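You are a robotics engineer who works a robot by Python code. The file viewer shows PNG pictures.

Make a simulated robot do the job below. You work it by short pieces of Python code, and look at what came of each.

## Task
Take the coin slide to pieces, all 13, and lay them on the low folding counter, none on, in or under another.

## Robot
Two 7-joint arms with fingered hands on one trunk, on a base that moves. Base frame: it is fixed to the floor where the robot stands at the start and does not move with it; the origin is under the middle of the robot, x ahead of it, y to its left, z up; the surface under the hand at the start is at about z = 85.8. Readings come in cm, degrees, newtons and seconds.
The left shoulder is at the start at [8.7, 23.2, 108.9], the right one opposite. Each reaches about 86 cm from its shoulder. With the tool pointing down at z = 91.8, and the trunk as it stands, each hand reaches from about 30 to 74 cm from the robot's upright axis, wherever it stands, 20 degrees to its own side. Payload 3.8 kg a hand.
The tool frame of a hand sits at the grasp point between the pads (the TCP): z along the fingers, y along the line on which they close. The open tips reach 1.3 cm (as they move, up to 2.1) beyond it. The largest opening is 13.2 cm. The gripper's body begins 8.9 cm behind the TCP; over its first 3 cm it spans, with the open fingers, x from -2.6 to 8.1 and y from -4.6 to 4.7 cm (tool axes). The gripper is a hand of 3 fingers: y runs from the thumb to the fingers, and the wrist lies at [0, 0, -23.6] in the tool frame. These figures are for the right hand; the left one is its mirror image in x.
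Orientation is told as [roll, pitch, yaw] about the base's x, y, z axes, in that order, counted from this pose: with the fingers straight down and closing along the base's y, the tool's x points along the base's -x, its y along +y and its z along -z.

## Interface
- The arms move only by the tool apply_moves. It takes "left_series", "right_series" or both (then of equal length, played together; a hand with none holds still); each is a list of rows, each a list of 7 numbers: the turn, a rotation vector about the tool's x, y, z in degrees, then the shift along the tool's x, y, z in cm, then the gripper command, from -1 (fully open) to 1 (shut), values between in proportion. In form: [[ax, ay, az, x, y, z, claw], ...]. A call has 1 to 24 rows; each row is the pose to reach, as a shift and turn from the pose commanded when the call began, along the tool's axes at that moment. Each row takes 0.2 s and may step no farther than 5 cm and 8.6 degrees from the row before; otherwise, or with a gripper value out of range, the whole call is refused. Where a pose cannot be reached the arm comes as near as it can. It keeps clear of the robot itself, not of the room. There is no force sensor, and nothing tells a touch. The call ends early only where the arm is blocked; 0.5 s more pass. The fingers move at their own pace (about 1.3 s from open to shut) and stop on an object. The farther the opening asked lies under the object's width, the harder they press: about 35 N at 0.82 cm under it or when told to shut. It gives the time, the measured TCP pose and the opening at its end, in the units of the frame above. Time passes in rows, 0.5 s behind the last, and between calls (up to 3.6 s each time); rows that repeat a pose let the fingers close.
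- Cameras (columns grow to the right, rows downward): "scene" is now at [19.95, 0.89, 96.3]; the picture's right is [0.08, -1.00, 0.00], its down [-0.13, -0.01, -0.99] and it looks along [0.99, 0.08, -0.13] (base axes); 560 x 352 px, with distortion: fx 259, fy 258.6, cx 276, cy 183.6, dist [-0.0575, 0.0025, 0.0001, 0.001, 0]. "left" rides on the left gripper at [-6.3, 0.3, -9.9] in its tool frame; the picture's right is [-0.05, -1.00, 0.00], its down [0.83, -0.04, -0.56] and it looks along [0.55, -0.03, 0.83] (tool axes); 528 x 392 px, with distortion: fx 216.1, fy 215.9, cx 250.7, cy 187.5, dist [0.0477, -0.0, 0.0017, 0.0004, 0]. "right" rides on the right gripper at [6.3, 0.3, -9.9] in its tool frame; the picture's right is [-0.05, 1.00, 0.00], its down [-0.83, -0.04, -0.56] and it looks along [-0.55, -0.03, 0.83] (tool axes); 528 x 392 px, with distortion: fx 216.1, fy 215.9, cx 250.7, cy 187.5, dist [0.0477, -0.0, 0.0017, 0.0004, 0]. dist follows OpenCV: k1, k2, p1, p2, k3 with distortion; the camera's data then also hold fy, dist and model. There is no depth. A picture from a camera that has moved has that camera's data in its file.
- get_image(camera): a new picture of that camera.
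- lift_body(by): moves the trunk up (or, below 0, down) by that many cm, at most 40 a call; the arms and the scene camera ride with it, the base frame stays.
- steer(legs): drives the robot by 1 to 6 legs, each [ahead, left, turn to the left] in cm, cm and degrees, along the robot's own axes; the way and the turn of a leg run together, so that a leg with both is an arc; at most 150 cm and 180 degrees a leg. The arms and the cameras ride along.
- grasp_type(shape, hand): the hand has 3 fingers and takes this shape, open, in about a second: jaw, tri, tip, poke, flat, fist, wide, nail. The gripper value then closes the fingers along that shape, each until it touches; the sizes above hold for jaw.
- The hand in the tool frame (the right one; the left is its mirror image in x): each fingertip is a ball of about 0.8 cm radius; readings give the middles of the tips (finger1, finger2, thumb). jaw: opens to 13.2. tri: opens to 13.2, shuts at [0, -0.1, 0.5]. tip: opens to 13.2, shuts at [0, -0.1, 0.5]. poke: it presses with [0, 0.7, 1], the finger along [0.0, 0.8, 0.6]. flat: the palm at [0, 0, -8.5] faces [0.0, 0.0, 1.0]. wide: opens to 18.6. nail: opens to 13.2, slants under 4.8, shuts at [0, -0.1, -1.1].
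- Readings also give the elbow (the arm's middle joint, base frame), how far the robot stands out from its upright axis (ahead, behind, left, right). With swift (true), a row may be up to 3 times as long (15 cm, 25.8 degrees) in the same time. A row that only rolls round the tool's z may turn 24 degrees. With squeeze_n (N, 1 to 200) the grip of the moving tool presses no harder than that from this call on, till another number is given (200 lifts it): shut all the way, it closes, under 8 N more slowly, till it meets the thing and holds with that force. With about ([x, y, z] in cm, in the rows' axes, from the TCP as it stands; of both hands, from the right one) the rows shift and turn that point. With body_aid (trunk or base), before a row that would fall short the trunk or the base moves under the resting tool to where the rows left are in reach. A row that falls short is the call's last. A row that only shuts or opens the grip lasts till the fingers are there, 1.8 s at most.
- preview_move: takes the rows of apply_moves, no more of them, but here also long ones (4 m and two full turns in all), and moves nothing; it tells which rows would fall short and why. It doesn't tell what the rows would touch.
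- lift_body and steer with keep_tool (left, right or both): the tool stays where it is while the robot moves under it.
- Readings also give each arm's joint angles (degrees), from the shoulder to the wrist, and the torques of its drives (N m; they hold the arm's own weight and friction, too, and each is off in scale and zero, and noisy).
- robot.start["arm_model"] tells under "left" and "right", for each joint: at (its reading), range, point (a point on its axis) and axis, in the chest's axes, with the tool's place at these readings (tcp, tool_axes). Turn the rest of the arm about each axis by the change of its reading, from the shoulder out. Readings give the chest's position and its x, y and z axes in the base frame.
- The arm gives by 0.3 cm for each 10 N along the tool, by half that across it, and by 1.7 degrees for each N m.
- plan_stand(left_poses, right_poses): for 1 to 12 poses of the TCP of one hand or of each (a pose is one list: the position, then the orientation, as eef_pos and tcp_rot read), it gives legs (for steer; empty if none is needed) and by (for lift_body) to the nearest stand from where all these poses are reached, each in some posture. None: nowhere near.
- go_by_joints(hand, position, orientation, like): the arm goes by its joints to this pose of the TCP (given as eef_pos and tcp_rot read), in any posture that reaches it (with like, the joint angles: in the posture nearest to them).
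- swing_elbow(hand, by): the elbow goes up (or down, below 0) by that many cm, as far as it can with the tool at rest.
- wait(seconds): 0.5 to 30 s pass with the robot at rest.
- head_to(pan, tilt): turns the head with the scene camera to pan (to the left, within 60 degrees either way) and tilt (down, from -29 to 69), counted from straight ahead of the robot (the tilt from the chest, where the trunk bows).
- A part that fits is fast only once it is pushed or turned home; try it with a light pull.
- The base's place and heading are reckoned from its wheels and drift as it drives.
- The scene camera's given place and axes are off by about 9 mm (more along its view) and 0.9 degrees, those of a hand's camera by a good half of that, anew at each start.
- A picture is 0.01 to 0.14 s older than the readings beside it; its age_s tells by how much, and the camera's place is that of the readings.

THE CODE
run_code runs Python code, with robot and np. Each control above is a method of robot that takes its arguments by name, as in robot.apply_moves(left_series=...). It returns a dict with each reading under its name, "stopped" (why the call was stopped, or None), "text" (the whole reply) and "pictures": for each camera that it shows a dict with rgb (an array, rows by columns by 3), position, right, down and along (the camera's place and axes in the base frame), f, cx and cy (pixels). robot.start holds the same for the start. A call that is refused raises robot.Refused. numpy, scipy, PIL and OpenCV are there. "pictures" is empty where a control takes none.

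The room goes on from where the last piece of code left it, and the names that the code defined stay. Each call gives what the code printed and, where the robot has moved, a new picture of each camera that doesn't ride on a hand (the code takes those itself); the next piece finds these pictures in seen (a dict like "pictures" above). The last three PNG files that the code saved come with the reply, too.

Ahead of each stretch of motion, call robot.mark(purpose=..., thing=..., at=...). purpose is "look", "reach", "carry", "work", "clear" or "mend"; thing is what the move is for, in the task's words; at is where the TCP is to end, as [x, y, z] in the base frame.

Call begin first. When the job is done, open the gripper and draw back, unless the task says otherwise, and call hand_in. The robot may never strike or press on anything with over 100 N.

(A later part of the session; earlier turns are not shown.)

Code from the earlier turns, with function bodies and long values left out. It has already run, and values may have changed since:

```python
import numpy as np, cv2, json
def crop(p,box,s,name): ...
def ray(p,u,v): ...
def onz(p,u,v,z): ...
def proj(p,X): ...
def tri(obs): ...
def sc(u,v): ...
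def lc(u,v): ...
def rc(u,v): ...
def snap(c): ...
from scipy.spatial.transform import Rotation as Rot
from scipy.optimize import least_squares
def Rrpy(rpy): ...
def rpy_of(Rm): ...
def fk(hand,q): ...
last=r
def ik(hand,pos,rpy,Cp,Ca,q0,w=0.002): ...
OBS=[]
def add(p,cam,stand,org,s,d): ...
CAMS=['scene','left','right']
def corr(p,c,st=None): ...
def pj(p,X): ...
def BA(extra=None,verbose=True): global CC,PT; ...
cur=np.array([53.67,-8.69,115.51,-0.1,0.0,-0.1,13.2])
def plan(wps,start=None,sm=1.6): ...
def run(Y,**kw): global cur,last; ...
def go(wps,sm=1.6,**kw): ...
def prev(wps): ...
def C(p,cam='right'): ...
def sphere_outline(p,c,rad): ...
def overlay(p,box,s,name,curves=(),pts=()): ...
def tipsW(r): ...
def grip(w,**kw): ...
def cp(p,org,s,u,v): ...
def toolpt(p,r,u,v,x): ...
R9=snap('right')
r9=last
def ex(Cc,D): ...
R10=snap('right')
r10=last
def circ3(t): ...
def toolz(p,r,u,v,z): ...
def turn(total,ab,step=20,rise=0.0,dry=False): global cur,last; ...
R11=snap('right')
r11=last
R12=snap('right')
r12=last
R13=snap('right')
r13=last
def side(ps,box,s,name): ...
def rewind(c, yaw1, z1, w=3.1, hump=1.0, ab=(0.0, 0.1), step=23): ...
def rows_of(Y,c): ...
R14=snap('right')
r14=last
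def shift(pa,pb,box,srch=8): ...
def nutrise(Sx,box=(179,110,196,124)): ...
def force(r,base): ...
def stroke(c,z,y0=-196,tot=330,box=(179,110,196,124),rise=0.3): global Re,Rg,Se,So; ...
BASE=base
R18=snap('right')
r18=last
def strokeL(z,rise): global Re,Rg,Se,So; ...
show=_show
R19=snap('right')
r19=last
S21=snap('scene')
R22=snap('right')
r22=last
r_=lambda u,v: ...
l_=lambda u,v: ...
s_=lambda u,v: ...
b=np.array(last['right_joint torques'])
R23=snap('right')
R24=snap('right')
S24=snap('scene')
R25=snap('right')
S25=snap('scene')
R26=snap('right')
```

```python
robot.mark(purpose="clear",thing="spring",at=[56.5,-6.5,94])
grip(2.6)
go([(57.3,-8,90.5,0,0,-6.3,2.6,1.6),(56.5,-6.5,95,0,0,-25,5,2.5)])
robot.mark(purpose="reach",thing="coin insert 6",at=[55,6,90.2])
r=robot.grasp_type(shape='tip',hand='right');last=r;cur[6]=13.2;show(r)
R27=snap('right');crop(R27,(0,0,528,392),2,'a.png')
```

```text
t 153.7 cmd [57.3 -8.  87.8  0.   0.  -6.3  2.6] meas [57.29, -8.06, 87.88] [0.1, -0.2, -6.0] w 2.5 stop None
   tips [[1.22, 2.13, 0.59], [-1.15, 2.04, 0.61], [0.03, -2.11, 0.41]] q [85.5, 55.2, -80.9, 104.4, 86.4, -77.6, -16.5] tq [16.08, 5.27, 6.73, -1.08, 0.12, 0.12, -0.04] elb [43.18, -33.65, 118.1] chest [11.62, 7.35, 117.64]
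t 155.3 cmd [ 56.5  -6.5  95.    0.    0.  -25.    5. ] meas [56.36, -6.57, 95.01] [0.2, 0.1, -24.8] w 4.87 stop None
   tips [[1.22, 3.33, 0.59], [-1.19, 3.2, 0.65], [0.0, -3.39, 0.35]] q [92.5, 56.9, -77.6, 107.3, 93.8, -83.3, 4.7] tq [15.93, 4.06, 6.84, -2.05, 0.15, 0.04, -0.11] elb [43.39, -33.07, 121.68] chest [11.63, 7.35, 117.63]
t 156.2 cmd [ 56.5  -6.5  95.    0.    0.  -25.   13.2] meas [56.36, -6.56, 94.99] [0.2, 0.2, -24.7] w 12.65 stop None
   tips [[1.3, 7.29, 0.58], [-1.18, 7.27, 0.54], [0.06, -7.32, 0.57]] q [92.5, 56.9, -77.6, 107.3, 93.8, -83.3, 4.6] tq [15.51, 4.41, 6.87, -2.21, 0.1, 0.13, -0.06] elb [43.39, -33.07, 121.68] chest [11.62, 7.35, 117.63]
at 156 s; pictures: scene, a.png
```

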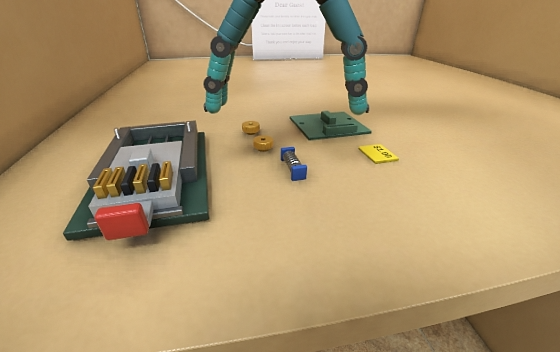

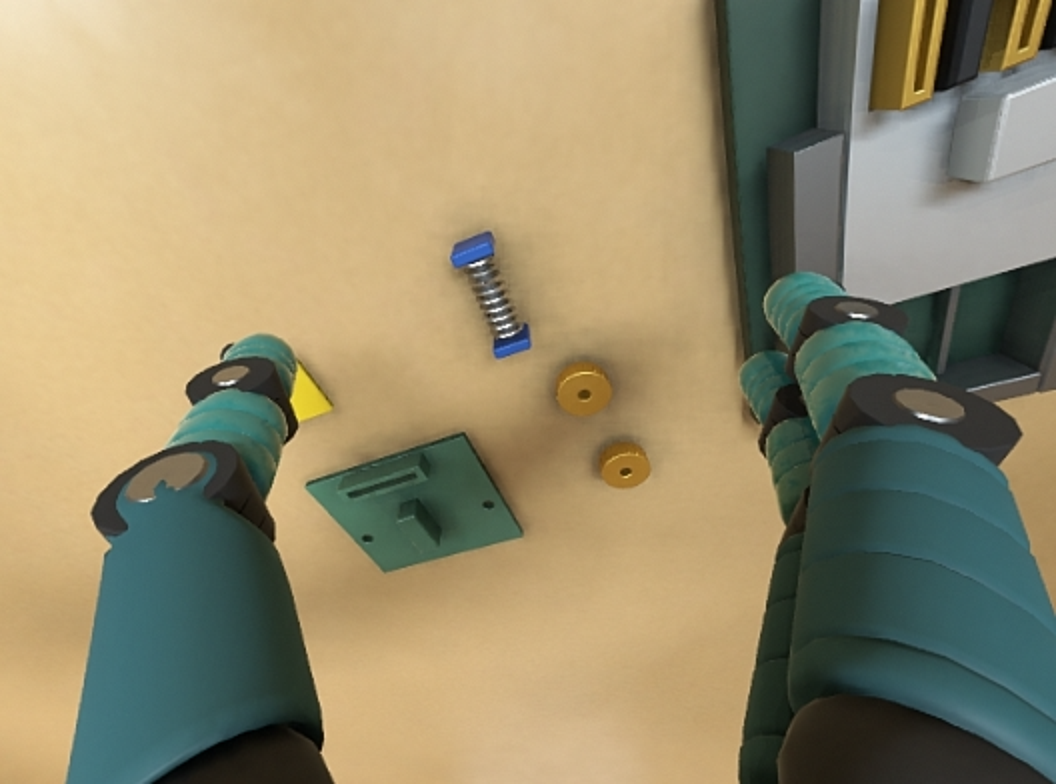

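```python
W=[(55.3,4,95.3,0,0,-85,4.8,3,8.3),(55.05,6.02,93.5,0,0,-96.3,4.0,2,8.3)]
prev(W);go(W)
R28=snap('right');S28=snap('scene');r28=last
overlay(R28,(130,40,400,260),5,'a.png',[sphere_outline(C(R28),t,0.75) for t in tipsW(r28)],pts=pj(C(R28),np.array(list(PT.values()))));crop(S28,(60,70,240,245),6,'b.png')
```

```text
every row is in reach
right fingertips at the last pose, as now bent (base frame): [[62.3, 6.5, 93.0], [62.1, 4.1, 93.0], [47.7, 6.8, 93.1]]
t 158.9 cmd [ 55.05   6.02  93.5    0.     0.   -96.3    4.  ] meas [54.92, 6.06, 93.59] [-0.2, 0.1, -96.1] w 4.03 stop None
   tips [[1.16, 2.71, 0.52], [-1.15, 2.67, 0.52], [-0.05, -2.81, 0.41]] q [97.2, 37.0, -79.8, 98.6, 92.5, -82.8, 87.6] tq [16.17, 5.07, 7.05, -1.4, 0.03, 0.22, -0.1] elb [47.64, -22.71, 120.74] chest [11.64, 7.35, 117.62]
at 159 s; pictures: scene, a.png, b.png
```

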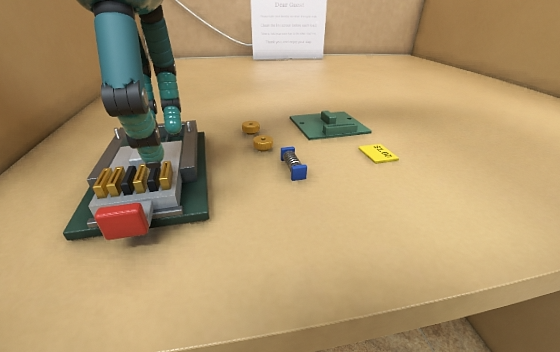

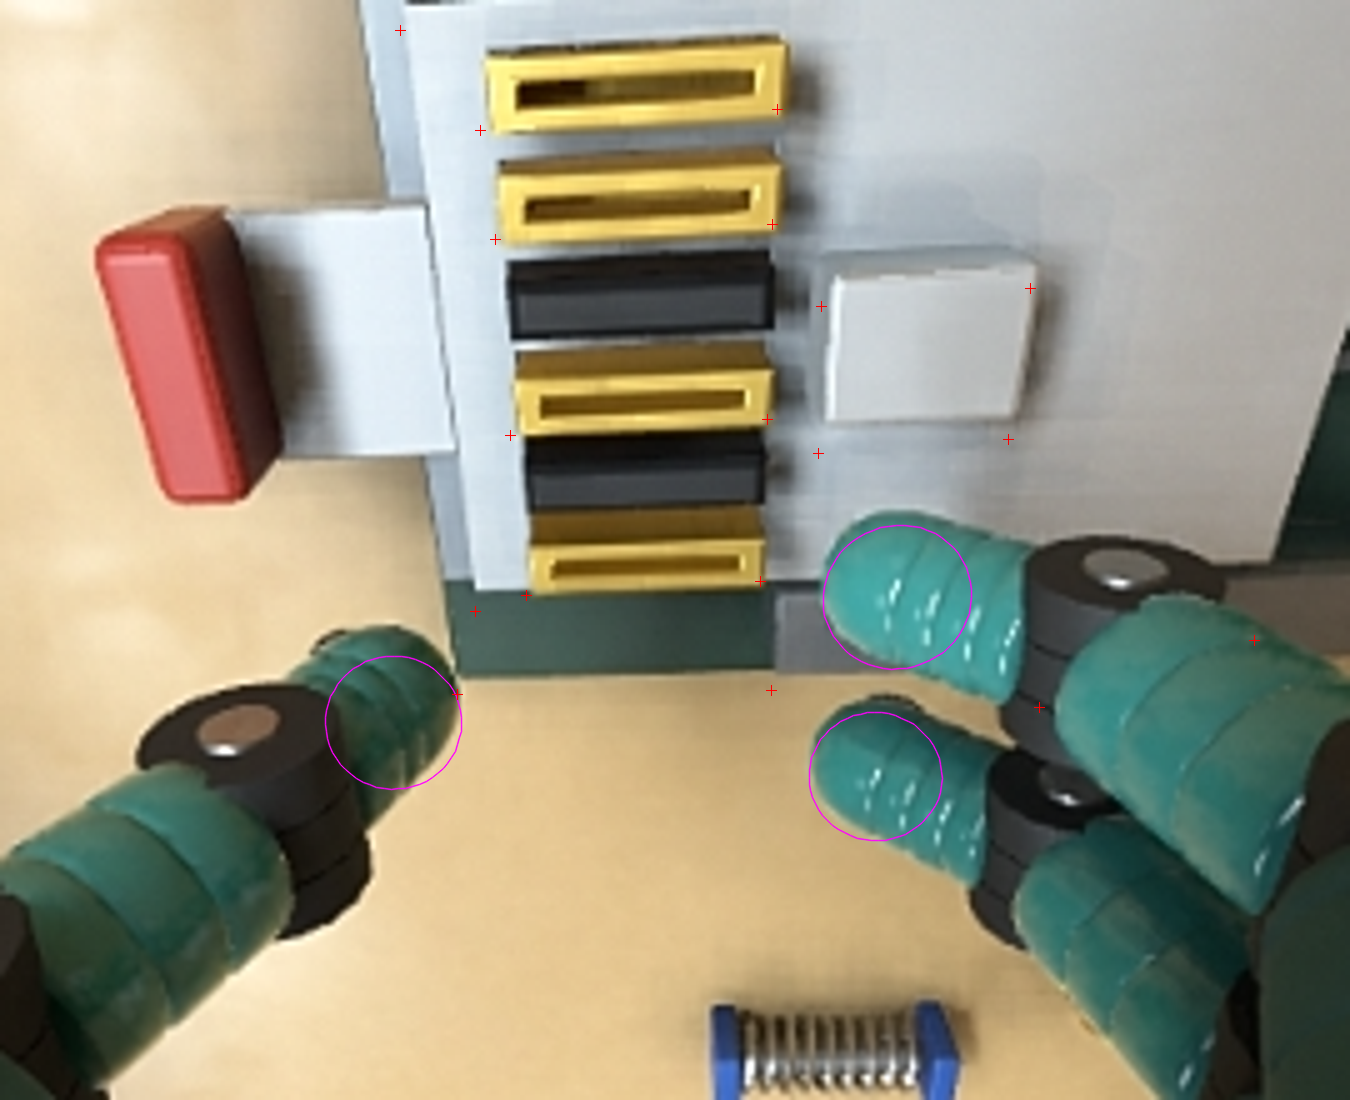

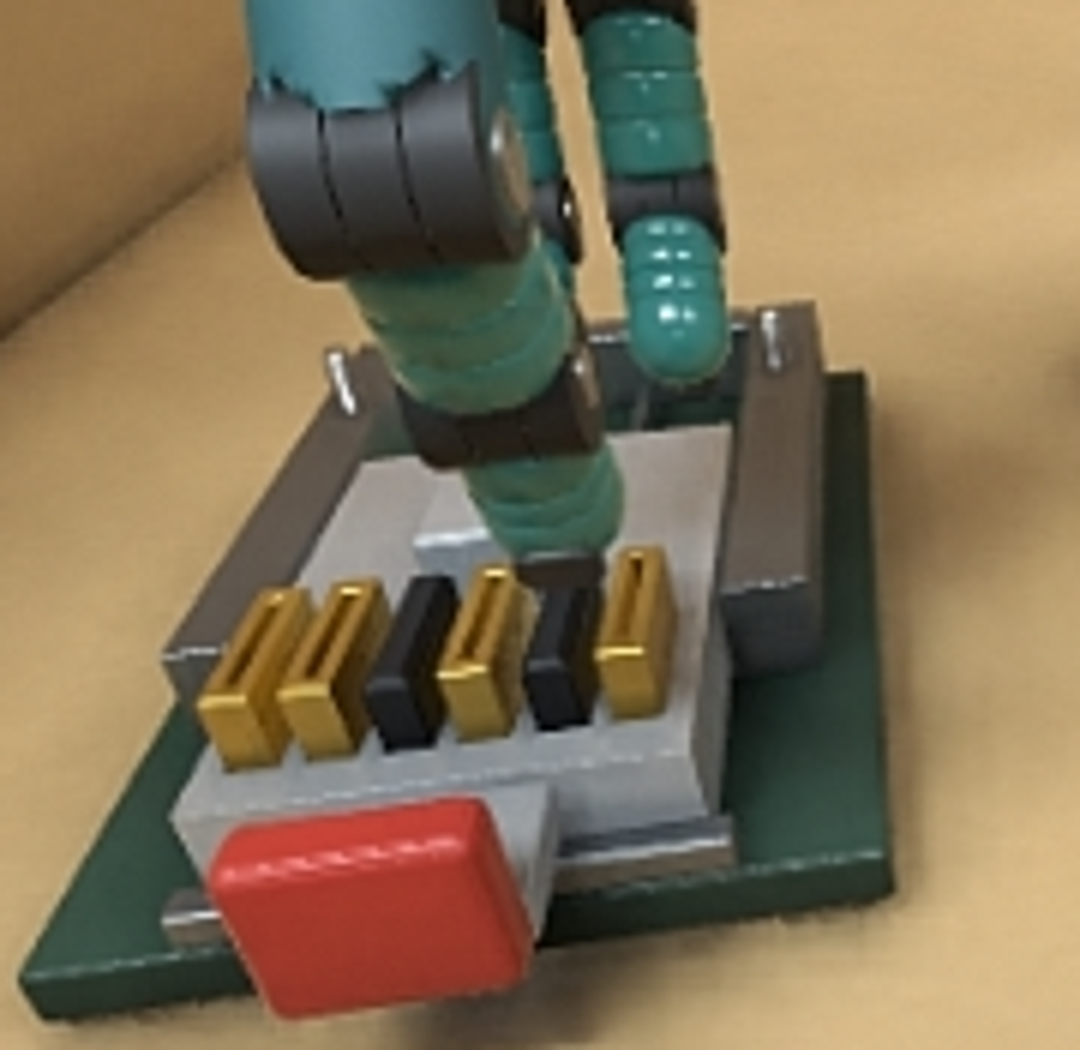

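```python
for n,p,r in [('9',R9,r9),('10',R10,r10),('11',R11,r11),('12',R12,r12),('13',R13,r13),('14',R14,r14),('18',R18,r18),('19',R19,r19),('22',R22,r22),('28',R28,r28)]:
    Rm=Rrpy(r['right_tcp_rot']);M=np.array([p['right'],p['down'],p['along']]).T
    Cp=np.array(r['chest position']);Ca=np.array(r['chest axes']).T;pf,Rf,_=fk('right',r['right_joint angles'])
    print(n,Rm.T@(p['position']-r['right_eef_pos']),(Rm.T@M)[:,2].round(3)*100,'fk-meas',Cp+Ca@pf-r['right_eef_pos'],'fixedchest fk-meas',np.array([11.73,7.28,117.69])+np.array([[0.9865,0.001,-0.1636],[-0.001,1,0],[0.1636,0.0002,0.9865]]).T@pf-r['right_eef_pos'])
for i in range(3):
    p=snap('right');print(p['position'],p['along'],p['age_s'])
crop(p,(130,40,400,260),5,'a.png')
```

```text
9 [  5.96   0.33 -10.1 ] [-55.5  -2.8  83.1] fk-meas [-0.08  0.04  0.01] fixedchest fk-meas [-0.03  0.05  0.1 ]
10 [ 6.21  0.45 -9.89] [-55.7  -2.7  83. ] fk-meas [-0.04 -0.14 -0.04] fixedchest fk-meas [ 0.01 -0.11  0.04]
11 [ 6.32  0.21 -9.77] [-55.5  -2.9  83.1] fk-meas [ 0.04  0.14 -0.12] fixedchest fk-meas [0.05 0.16 0.  ]
12 [ 6.07  0.28 -9.71] [-55.4  -2.9  83.2] fk-meas [ 0.05  0.16 -0.09] fixedchest fk-meas [ 0.04  0.17 -0.11]
13 [ 6.27  0.5  -9.93] [-55.4  -2.8  83.2] fk-meas [ 0.01 -0.08  0.06] fixedchest fk-meas [-0.03 -0.08  0.13]
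14 [ 6.28  0.38 -9.81] [-55.4  -2.6  83.2] fk-meas [ 0.07  0.   -0.01] fixedchest fk-meas [ 0.06 -0.15 -0.17]
18 [  6.02   0.29 -10.15] [-55.2  -2.8  83.3] fk-meas [0.   0.04 0.15] fixedchest fk-meas [0.01 0.05 0.13]
19 [  6.35   0.31 -10.02] [-55.3  -2.8  83.3] fk-meas [-0.01  0.01  0.04] fixedchest fk-meas [-0.02  0.01  0.12]
22 [  6.15   0.2  -10.04] [-55.3  -2.9  83.3] fk-meas [ 0.12 -0.11  0.01] fixedchest fk-meas [ 0.08 -0.12  0.03]
28 [ 6.33  0.29 -9.97] [-55.4  -2.8  83.2] fk-meas [-0.01  0.07 -0.06] fixedchest fk-meas [ 0.04  0.   -0.06]
[ 55.91  12.3  103.57] [-0.09 -0.55 -0.83] 0.026
[ 55.91  12.3  103.57] [-0.09 -0.55 -0.83] 0.026
[ 55.91  12.3  103.57] [-0.09 -0.55 -0.83] 0.026
at 159 s; pictures: a.png
```

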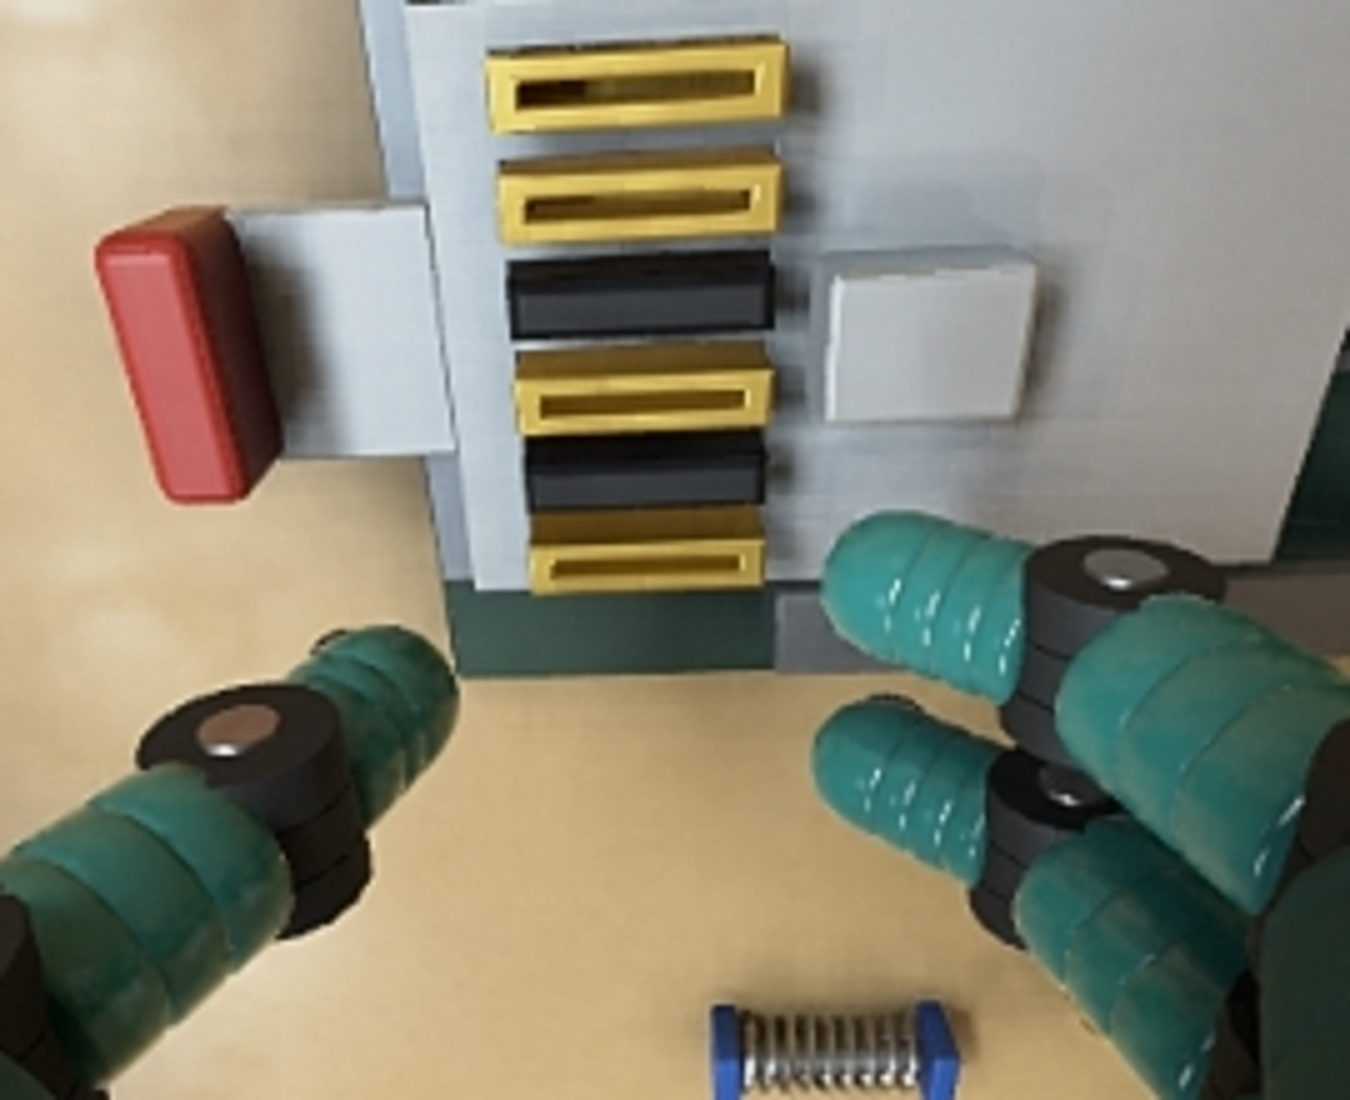

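```python
# nominal camera in the tool frame
Ms=[Rrpy(r['right_tcp_rot']).T@np.array([p['right'],p['down'],p['along']]).T for p,r in [(R9,r9),(R10,r10),(R11,r11),(R12,r12),(R13,r13),(R14,r14),(R18,r18),(R19,r19),(R22,r22),(R28,r28)]]
M0=Rot.from_matrix(Ms).mean().as_matrix()
NOM=dict(R28);NOM['position']=np.array([6.3,0.3,-9.9]);NOM['right'],NOM['down'],NOM['along']=M0.T
add(R28,'right',1,(130,40),5,dict(i1F=(487,94),i1B=(787,79),i2F=(499,211),i2B=(781,198),i4F=(517,410),i4B=(772,398),i6F=(531,571),i6B=(763,563),kFL=(830,277),kBL=(1036,263),kFR=(827,422),kBR=(1014,416),sFL=(405,6),sFR=(476,589),rR=(776,672),bFR=(461,676)))
add(R19,'right',1,(130,20),5,dict(cFR=(155,286),cFL=(1106,226)))
TT=[([1.2,2.69,.5],cp(0,(130,40),5,895,586)),([-1.2,2.69,.5],cp(0,(130,40),5,877,767)),([0,-2.81,.4],cp(0,(130,40),5,392,694)),
    ([1.2,1.92,.5],cp(0,(160,40),7,927,825)),([-1.2,1.92,.5],cp(0,(160,40),7,916,1076)),([0,-1.98,.4],cp(0,(160,40),7,456,965)),
    ([1.2,2.5,.5],cp(0,(100,60),5,1025,481)),([-1.2,2.5,.5],cp(0,(100,60),5,1012,659)),([0,-2.58,.4],cp(0,(100,60),5,570,588))]
def ex(Cc,D): return np.concatenate([(pj(corr(NOM,Cc[2]),np.array(X))[0]-o[1:])/1.2 for X,o in TT])
OBS=[o for o in OBS if not(o[0] is R19)]
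def BA2():
    global CC,PT
    names=sorted({o[3] for o in OBS}); names=[n for n in names if sum(o[3]==n for o in OBS)>1]
    X0=np.array([PT[n] for n in names]);pics=[]
    for o in OBS:
        if not any(o[0] is q[0] for q in pics): pics.append((o[0],o[1],o[2]))
    G=[(p,c,st,[names.index(o[3]) for o in OBS if o[0] is p and o[3] in names],np.array([o[4:6] for o in OBS if o[0] is p and o[3] in names])) for p,c,st in pics]
    n0=21+6*len(G)
    def f(x):
        Cc=x[:18].reshape(3,6);X=x[n0:].reshape(-1,3);res=[];J=x[21:n0].reshape(-1,6)
        for j,(p,c,st,idx,uv) in enumerate(G):
            res.append(((pj(corr(p,Cc[CAMS.index(c)]+J[j],x[18:21] if st==0 else None),X[idx])-uv)/0.5).ravel())
        res+=[Cc[0]/[.5,.5,.8,.55,.55,.55],Cc[1]/[.3,.3,.45,.3,.3,.3],Cc[2]/[.3,.3,.45,.3,.3,.3],x[18:21]/[.4,.4,.4],(J/[.11,.11,.11,.1,.1,.1]).ravel(),ex(Cc,0)]
        D=dict(zip(names,X))
        for grp in (['bFL','bFR','bBR'],['cFL','cFR','cBR','cBL'],['nL','nR'],['tL','tR'],['i1F','i1B','i2F','i2B','i4F','i4B','i6F','i6B'],['gFL','gFR','gBL','gBR'],['kFL','kFR','kBL','kBR'],['sFL','sFR'],['rL','rR']):
            z=np.array([D[k][2] for k in grp if k in D]);res.append((z-z.mean())/0.03)
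        return np.concatenate(res)
    s=least_squares(f,np.r_[np.zeros(n0),X0.ravel()],loss='soft_l1')
    CC=dict(zip(CAMS,s.x[:18].reshape(3,6)));PT=dict(zip(names,s.x[n0:].reshape(-1,3)))
    print('rms',np.sqrt(np.mean(s.fun**2)),CC,ex(s.x[:18].reshape(3,6),0)*1.2)
    for k in names:
        if k[0] in 'iksrb': print(k,PT[k])
BA2();CT=corr(NOM,CC['right'])
def camat(c):
    Rm=Rrpy(c[3:6]);q=dict(CT);q['position']=c[:3]+Rm@CT['position']
    for k in('right','down','along'): q[k]=Rm@CT[k]
    return q
def pnp(obs,c0):
    X=np.array([o[0] for o in obs]);uv=np.array([o[1] for o in obs])
    f=lambda x:np.r_[((pj(camat(x),X)-uv)/0.5).ravel(),(x[:3]-c0[:3])/[.3,.3,.12],(x[3:6]-c0[3:6])/[.15,.15,.4]]
    s=least_squares(f,c0[:6],loss='soft_l1');return s.x,np.sqrt(np.mean(s.fun[:-6]**2))*0.5
print(pnp([(PT[o[3]],o[4:6]) for o in OBS if o[0] is R28],cur),cur)
print(tri([cp(C(R28),(130,40),5,110,250),cp(C(S21,'scene'),(0,0),1,96,211)]))
```

```text
rms 0.6035760079704127 {'scene': array([0.42, 1.33, 0.66, 0.44, 0.53, 0.12]), 'left': array([-0.24,  0.22,  0.25, -0.55, -0.4 ,  0.04]), 'right': array([-0.3 ,  0.15, -0.13,  0.29, -0.55, -0.23])} [-0.3  -1.65 -0.48 -0.76  1.02  1.27  1.65 -1.59  0.96 -0.56 -1.16  1.64
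  0.07 -0.48 -0.73  0.96 -0.56  2.3 ]
bBR [70.02  1.   87.12]
bFL [52.71 15.34 87.11]
bFR [51.27  3.09 87.13]
i1B [57.21 11.39 90.2 ]
i1F [54.02 11.74 90.18]
i2B [57.07 10.29 90.2 ]
i2F [53.93 10.65 90.19]
i4B [56.84  8.11 90.2 ]
i4F [53.64  8.42 90.19]
i6B [56.57  5.93 90.2 ]
i6F [53.39  6.23 90.18]
kBL [59.85  9.18 90.44]
kBR [59.7   7.46 90.43]
kFL [57.55  9.4  90.42]
kFR [57.43  7.7  90.41]
rL [57.86 13.72 89.01]
rR [56.68  3.46 89.  ]
sFL [53.18 12.7  89.  ]
sFR [52.36  5.54 88.99]
(array([ 54.87,   6.  ,  93.73,  -0.03,   0.01, -96.02]), np.float64(0.3002777138482045)) [ 55.05   6.02  93.5    0.     0.   -96.3    4.  ]
(array([49.73, 10.99, 90.69]), [array([1.4, 1.9]), array([-1.6,  0.5])])
at 159 s; pictures: none, as the robot has not moved
```

```python
c1=(PT['i1F']+PT['i1B'])/2;c6=(PT['i6F']+PT['i6B'])/2
def ic(k): return c1+(c6-c1)*(k-1)/5
HD=-6.2;ax=np.array([np.cos(np.radians(HD)),np.sin(np.radians(HD)),0]);lat=np.array([-ax[1],ax[0],0])
def insrect(k,z=None):
    c=ic(k).copy()
    if z is not None:c[2]=z
    return np.array([c+a*1.6*ax+b*0.36*lat for a,b in[(-1,-1),(-1,1),(1,1),(1,-1)]])
OFF=np.array([-0.18,-0.02,0.23,0,0,0.28])   # model minus commanded
def inspose(k,sg,z=90.33,dl=0):
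    yaw=HD-90-15.5*sg;p=ic(k)+dl*lat-Rrpy([0,0,yaw])@np.array([0.6*sg,-0.04,0]);p[2]=z
    return np.r_[p,0,0,yaw]-OFF
g=inspose(6,1);print(g)
go([(g[0],g[1],91.6,0,0,g[5],4.0,1.5,7),(*g,4.0,0.9)],sm=1)
R29=snap('right');S29=snap('scene');r29=last
def chk(p,name,ks=range(1,7),pose=None):
    q=camat(cur[:6]+OFF if pose is None else pose);q['rgb']=p['rgb']
    overlay(q,(170,70,350,240),7,name,[pj(q,insrect(k)) for k in ks])
chk(R29,'a.png');crop(S29,(80,120,220,240),8,'b.png')
```

```text
[  54.97    5.53   90.1     0.      0.   -111.98]
t 160.3 cmd [  54.97    5.53   90.1     0.      0.   -111.98    4.  ] meas [54.86, 5.46, 90.31] [-0.1, 0.2, -111.7] w 4.12 stop None
   tips [[1.23, 2.85, 0.52], [-1.24, 2.89, 0.49], [-0.06, -2.78, 0.35]] q [94.7, 36.6, -82.6, 98.8, 89.6, -79.5, 103.4] tq [15.99, 3.54, 6.26, -1.25, 0.07, 0.32, -0.04] elb [47.73, -23.39, 119.28] chest [11.62, 7.34, 117.63]
at 160 s; pictures: scene, a.png, b.png
```

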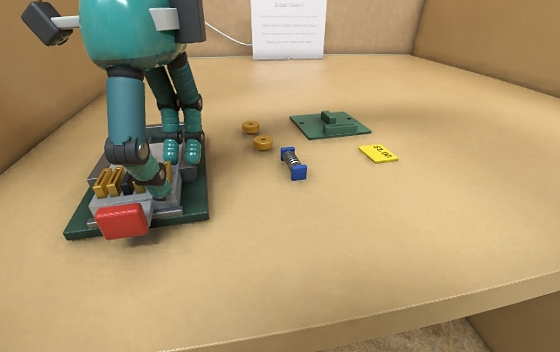

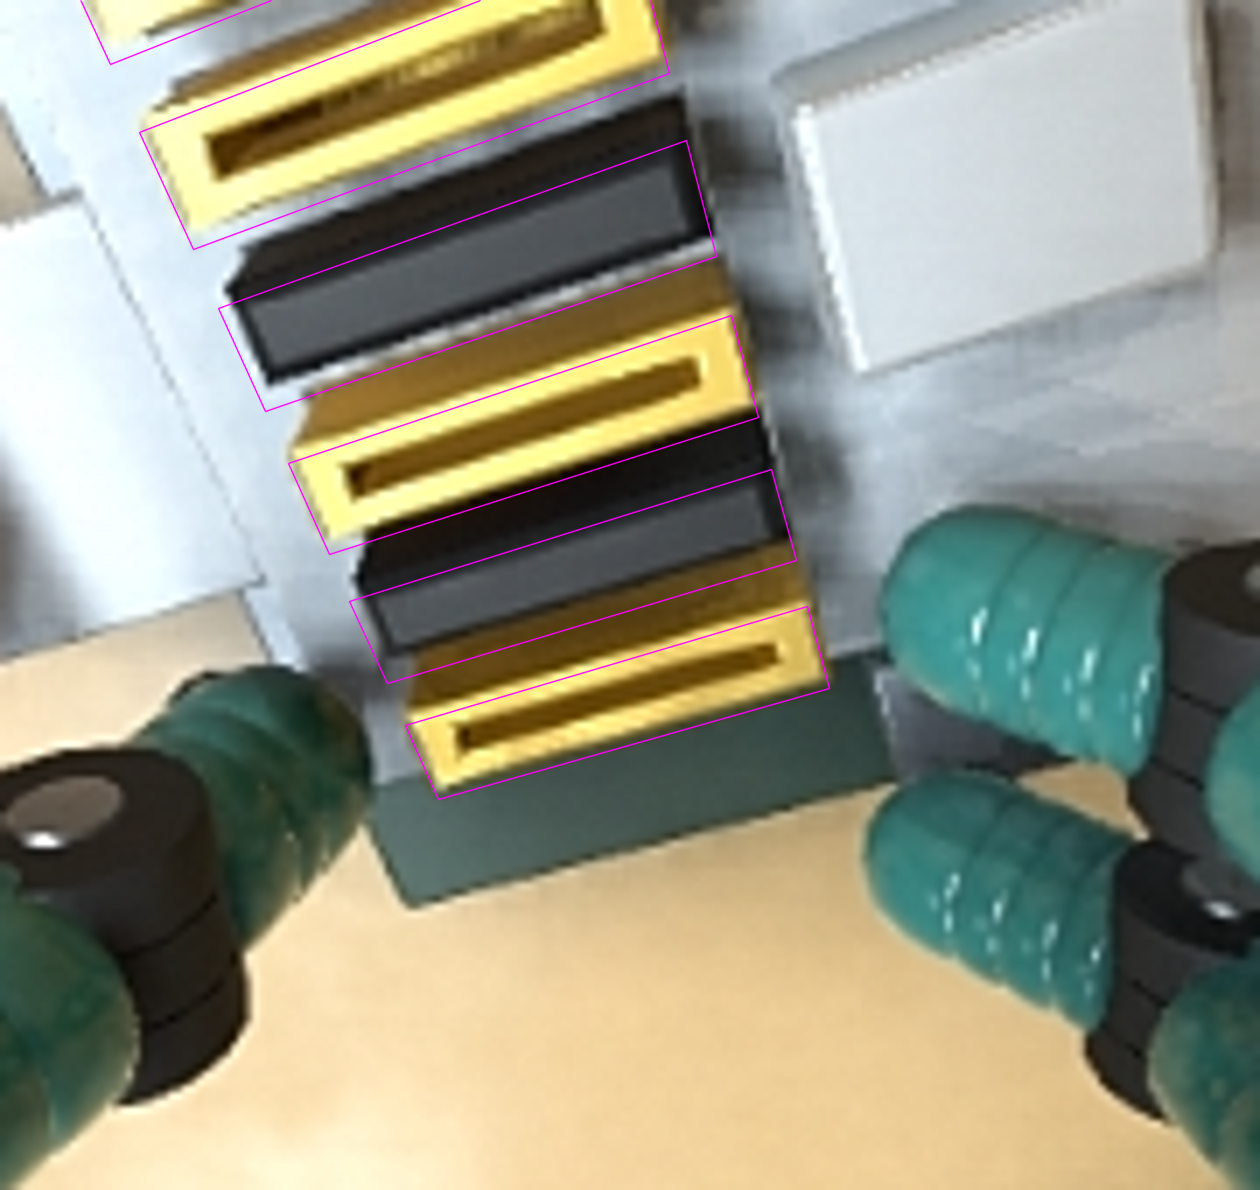

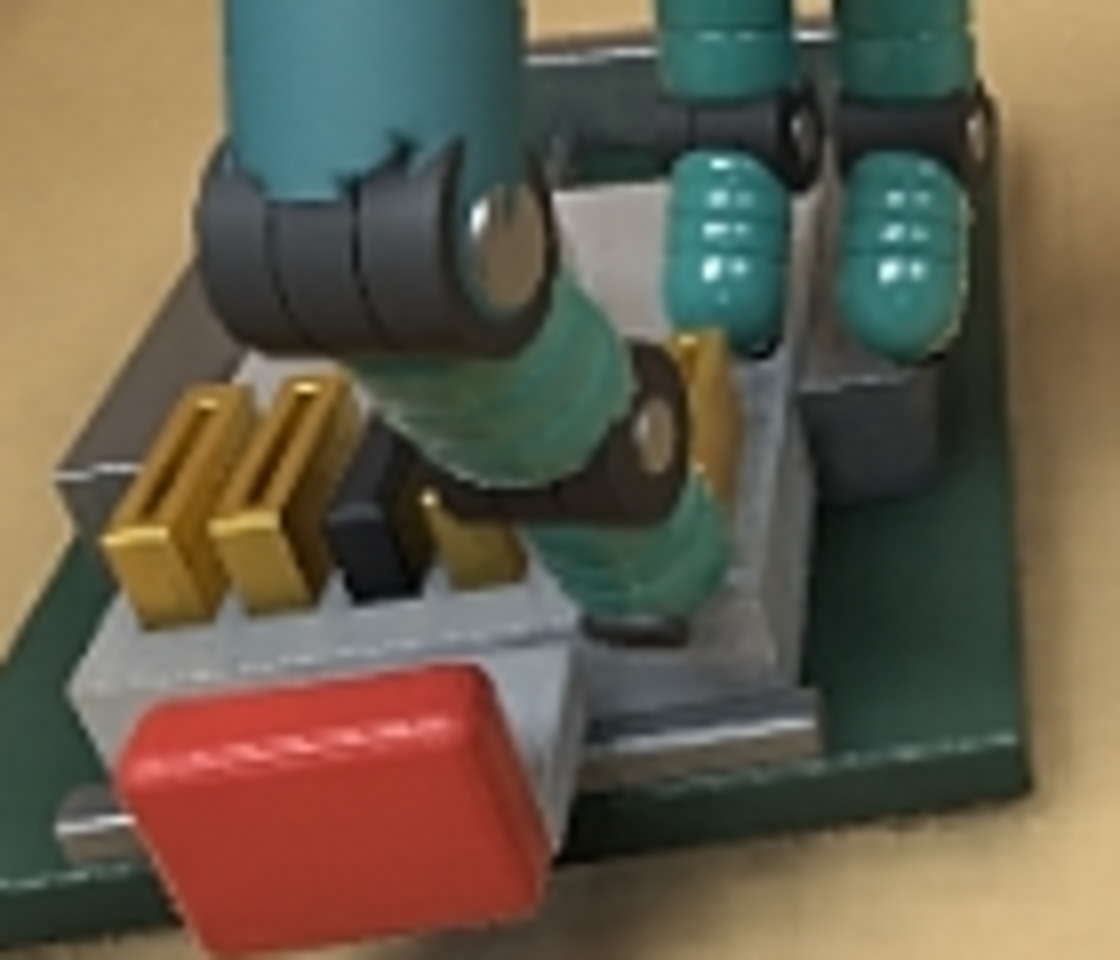

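```python
def obs_from(d,org=(170,70),s=7):
    out=[]
    for k,uv in d.items():
        if k[0]=='i' and len(k)==4: X=insrect(int(k[1]))[['FR','FL','BL','BR'].index(k[2:])]
        else: X=PT[k]
        out.append((X,cp(0,org,s,*uv)[1:]))
    return out
pose,e=pnp(obs_from(dict(i6FL=(406,715),i6FR=(440,793),i6BL=(806,597),i6BR=(828,683),i4FL=(290,452),i4FR=(330,543),i4BL=(733,305),i4BR=(760,412),i2FL=(141,117),i2FR=(192,232),i2BR=(668,60),kFL=(793,112),kFR=(862,377),kBR=(1213,260))),cur[:6]+OFF)
print(pose,e,pose-cur[:6])
def rel(pose,tips,k):
    T=pose[:3]+np.array(tips)@Rrpy(pose[3:6]).T-ic(k);return np.stack([T@ax,T@lat,T[:,2]],1)
print(rel(pose,[[1.2,2.13,.5],[-1.2,2.13,.5],[0,-2.21,.4]],6))
print(force(r29,np.array(r28['right_joint torques'])))
```

```text
[  54.76    5.44   90.35    0.02    0.04 -111.65] 0.42870565647197034 [-0.22 -0.09  0.25  0.02  0.04  0.33]
[[ 2.22 -0.07 -0.34]
 [ 1.58 -2.38 -0.34]
 [-2.28 -0.07 -0.24]]
[-0.32  0.81 -2.27]
at 160 s; pictures: none, as the robot has not moved
```

```python
OFF=np.array([-0.2,-0.07,0.24,0,0,0.3])
grip(0,squeeze_n=6)
R30=snap('right')
robot.mark(purpose="work",thing="coin insert 6",at=[55,5.5,92.5])
go([(None,None,92.5,0,0,None,0,0.55)],sm=1)
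R31=snap('right');S31=snap('scene')
side([R30,R31],(190,110,340,240),5,'a.png');crop(S31,(80,120,220,240),8,'b.png')
```

```text
t 161.6 cmd [  54.97    5.53   90.1     0.      0.   -111.98    0.  ] meas [54.83, 5.5, 90.26] [-0.2, 0.2, -111.7] w 2.76 stop None
   tips [[1.19, 2.3, 0.5], [-1.26, 1.64, 0.47], [0.02, -2.4, 0.4]] q [94.7, 36.6, -82.6, 98.9, 89.6, -79.5, 103.3] tq [16.34, 4.87, 6.89, -1.77, 0.08, 0.09, -0.07] elb [47.73, -23.39, 119.28] chest [11.63, 7.35, 117.62]
t 163.3 cmd [  54.97    5.53   92.5     0.      0.   -111.98    0.  ] meas [54.71, 5.62, 92.61] [-0.2, 0.2, -111.7] w 0.42 stop None
   tips [[1.21, 1.14, 0.45], [-1.21, 0.46, 0.52], [-0.02, -1.33, 0.39]] q [96.5, 37.6, -80.9, 99.4, 91.7, -81.5, 103.2] tq [16.61, 4.75, 6.99, -1.81, 0.12, 0.14, -0.06] elb [47.65, -23.46, 120.37] chest [11.64, 7.35, 117.62]
at 163 s; pictures: scene, a.png, b.png
```

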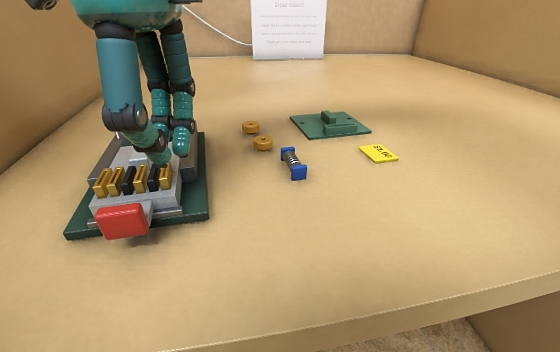

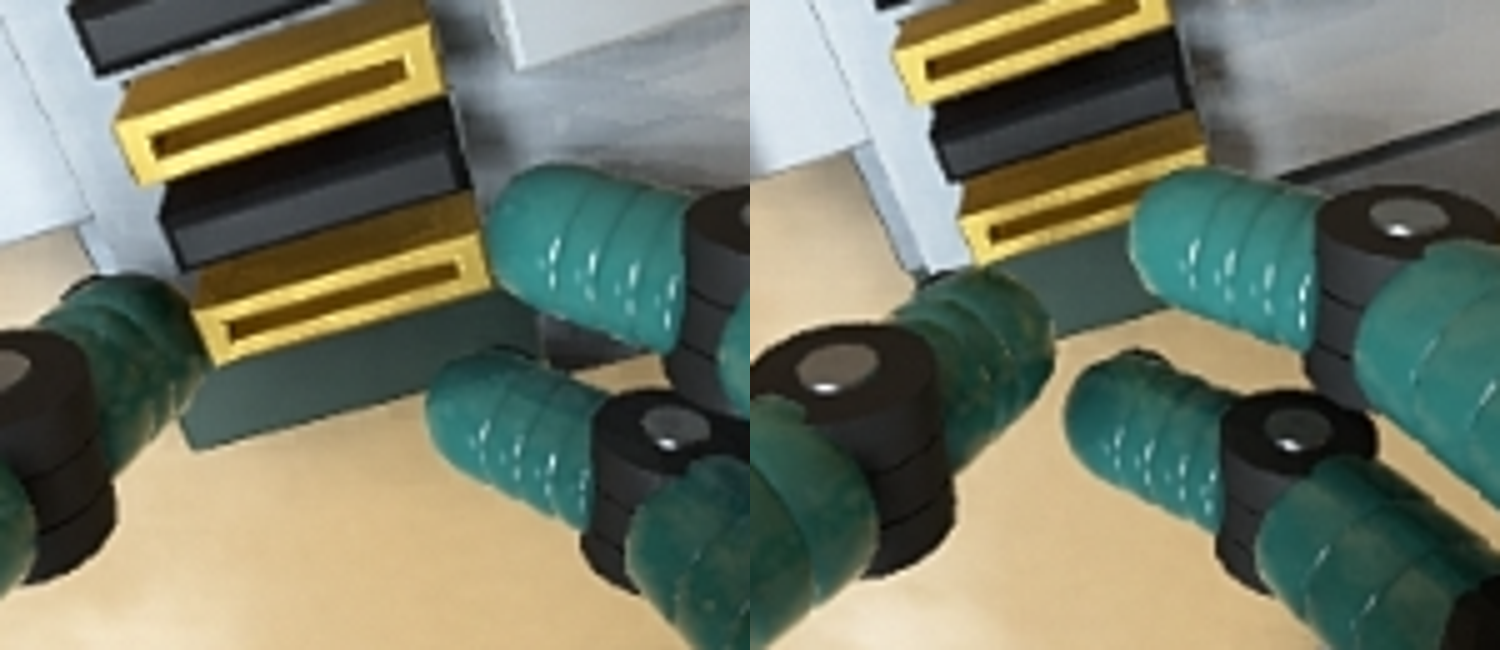

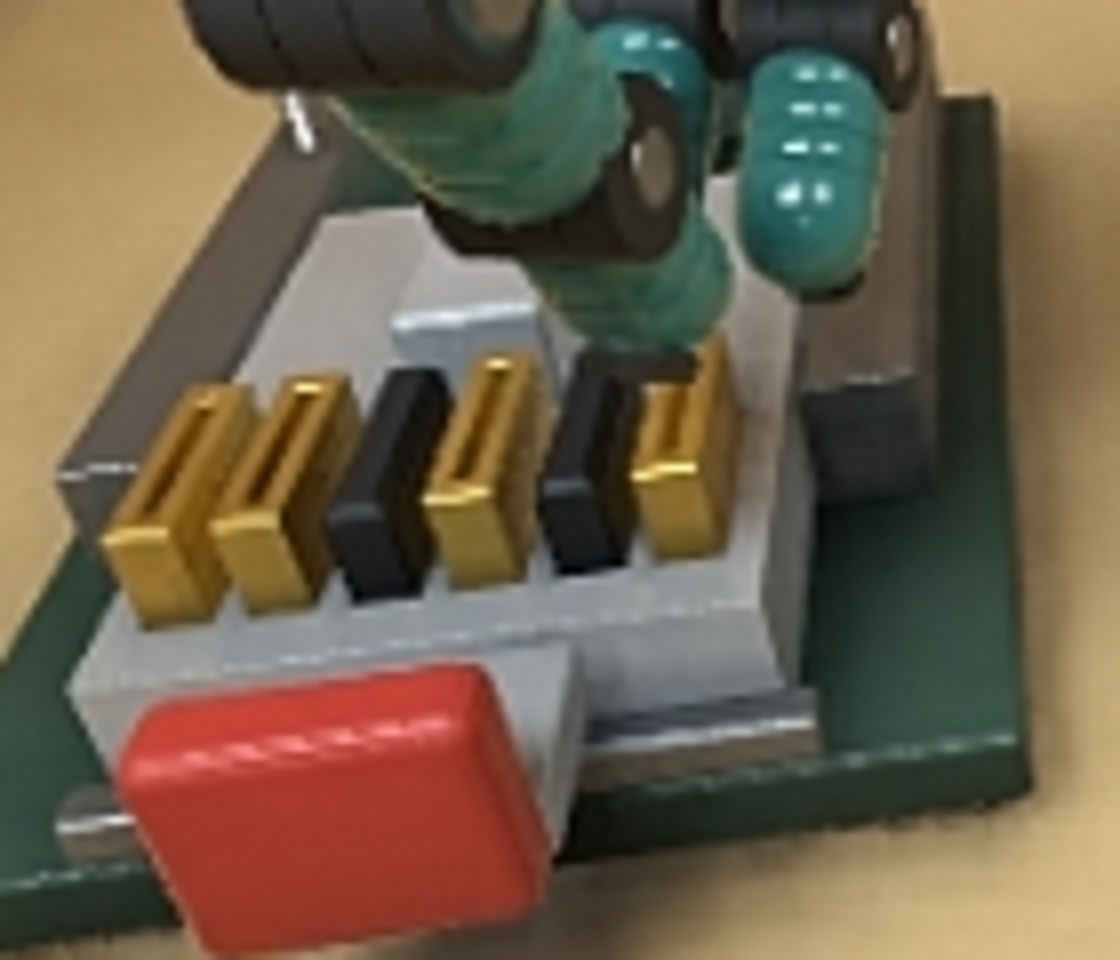

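```python
robot.mark(purpose="mend",thing="coin insert 6",at=[55,5.6,90.15])
g=inspose(6,1,z=90.36);print(g)
go([(g[0],g[1],92.2,0,0,g[5],3.9,1.5,7),(g[0],g[1],91.6,0,0,g[5],3.9,0.6,7),(*g,3.9,0.7)],sm=1)
b=np.array(last['right_joint torques'])
grip(0,squeeze_n=14)
R30=snap('right');S30=snap('scene');chk(R30,'a.png');crop(S30,(80,120,220,240),8,'b.png')
```

```text
[  54.99    5.58   90.12    0.      0.   -112.  ]
t 165.6 cmd [  54.99    5.58   90.12    0.      0.   -112.      3.9 ] meas [54.87, 5.56, 90.3] [-0.1, 0.2, -111.7] w 3.83 stop None
   tips [[1.24, 2.65, 0.59], [-1.21, 2.7, 0.42], [0.01, -2.94, 0.4]] q [94.5, 36.4, -82.2, 98.6, 89.3, -79.9, 103.3] tq [15.24, 4.54, 6.3, -1.27, 0.14, 0.16, -0.04] elb [47.62, -22.79, 118.94] chest [11.61, 7.34, 117.63]
t 166.7 cmd [  54.99    5.58   90.12    0.      0.   -112.      0.  ] meas [54.9, 5.67, 90.25] [0.0, 0.2, -111.7] w 2.57 stop None
   tips [[1.22, 2.2, 0.62], [-1.21, 1.41, 0.49], [-0.05, -2.36, 0.37]] q [94.5, 36.5, -82.2, 98.7, 89.3, -79.9, 103.3] tq [15.23, 3.84, 6.25, -1.44, 0.28, 0.21, -0.09] elb [47.58, -23.4, 119.33] chest [11.64, 7.34, 117.62]
at 167 s; pictures: scene, a.png, b.png
```

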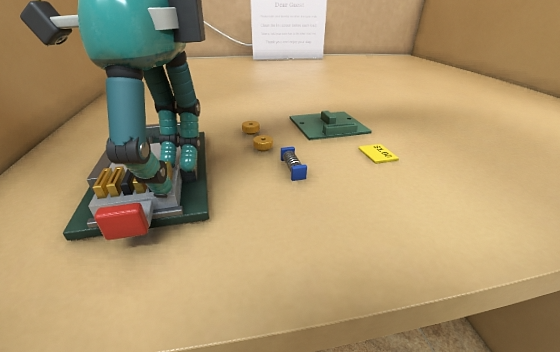

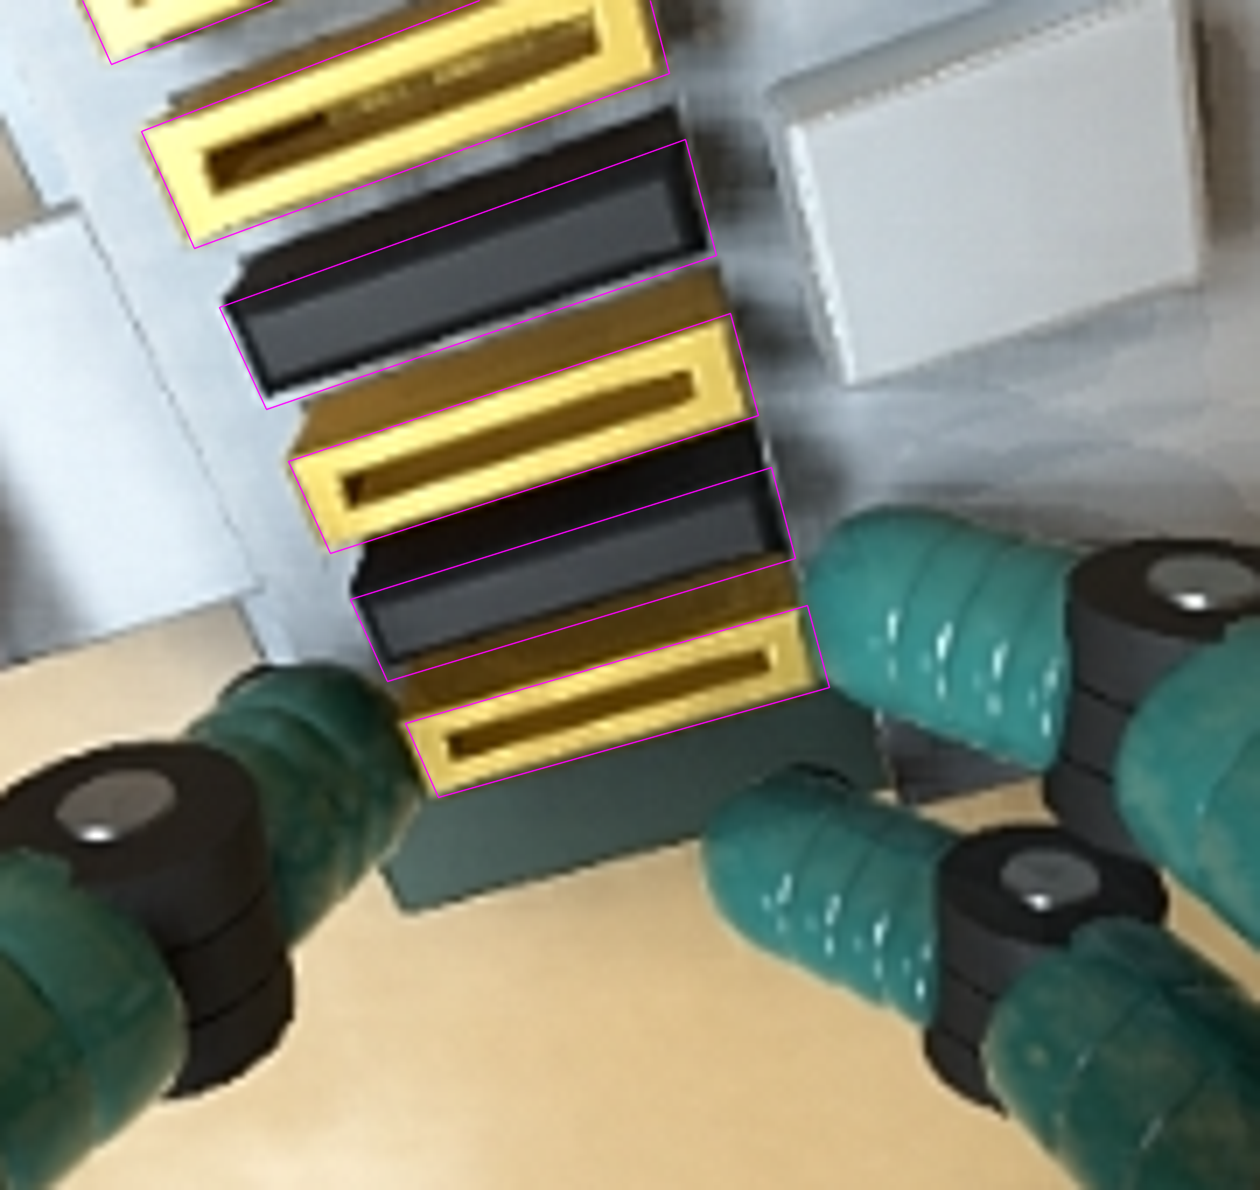

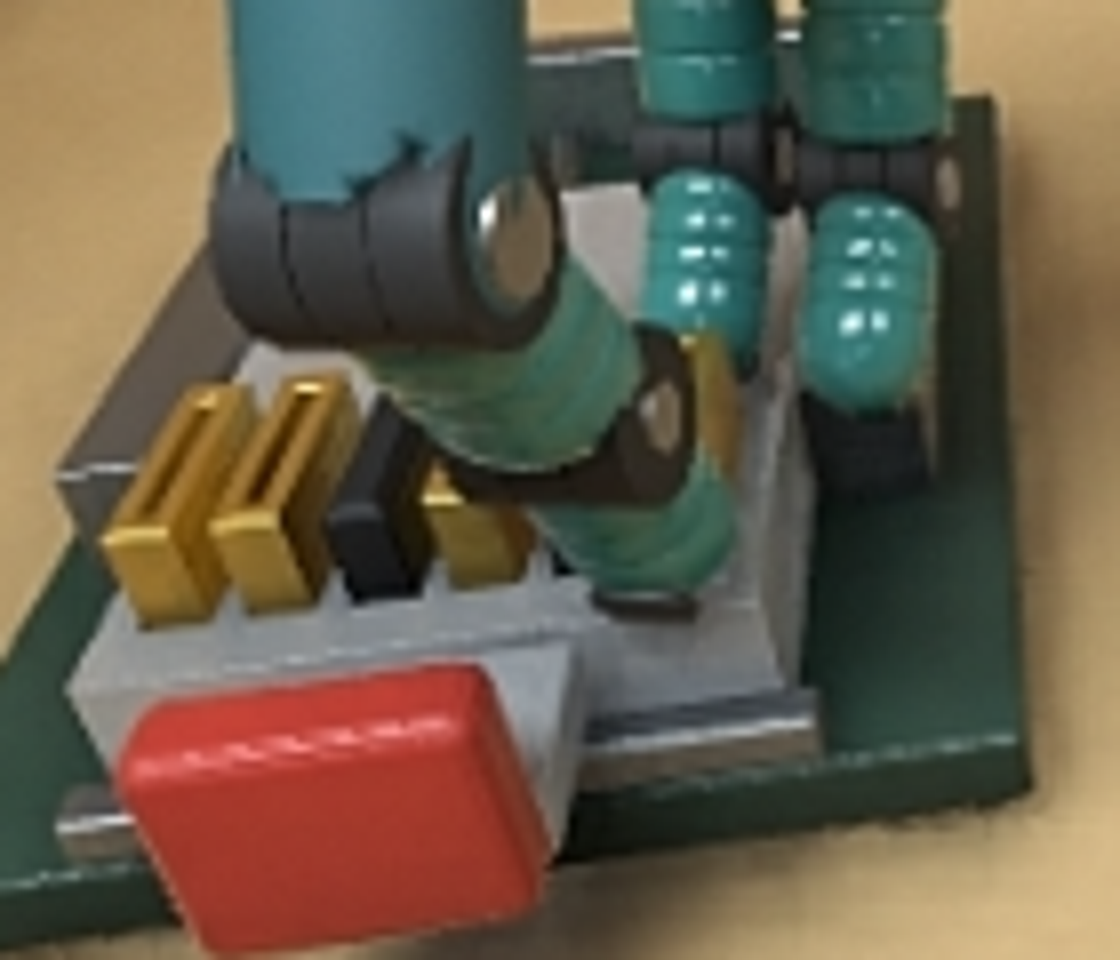

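```python
robot.mark(purpose="work",thing="coin insert 6",at=[55,5.6,92.6])
go([(None,None,90.75,0,0,None,0,0.16)],sm=0.5)
print(force(last,np.array(r28['right_joint torques'])))
R31=snap('right');S31=snap('scene')
side([R30,R31],(190,110,340,240),5,'a.png');side([S30,S31],(85,140,195,240),7,'b.png')
```

```text
t 168.1 cmd [  54.99    5.58   90.75    0.      0.   -112.      0.  ] meas [54.97, 5.57, 90.91] [-0.2, 0.2, -111.7] w 1.8 stop None
   tips [[1.26, 2.35, 0.49], [-1.13, -0.21, 0.16], [0.0, -1.87, 0.29]] q [94.8, 36.7, -81.7, 98.8, 89.9, -80.4, 103.2] tq [17.46, 5.46, 7.02, -2.3, -0.22, 0.14, -0.11] elb [47.74, -23.24, 119.45] chest [11.63, 7.35, 117.62]
[ 1.21 -0.55  1.11]
at 168 s; pictures: scene, a.png, b.png
```

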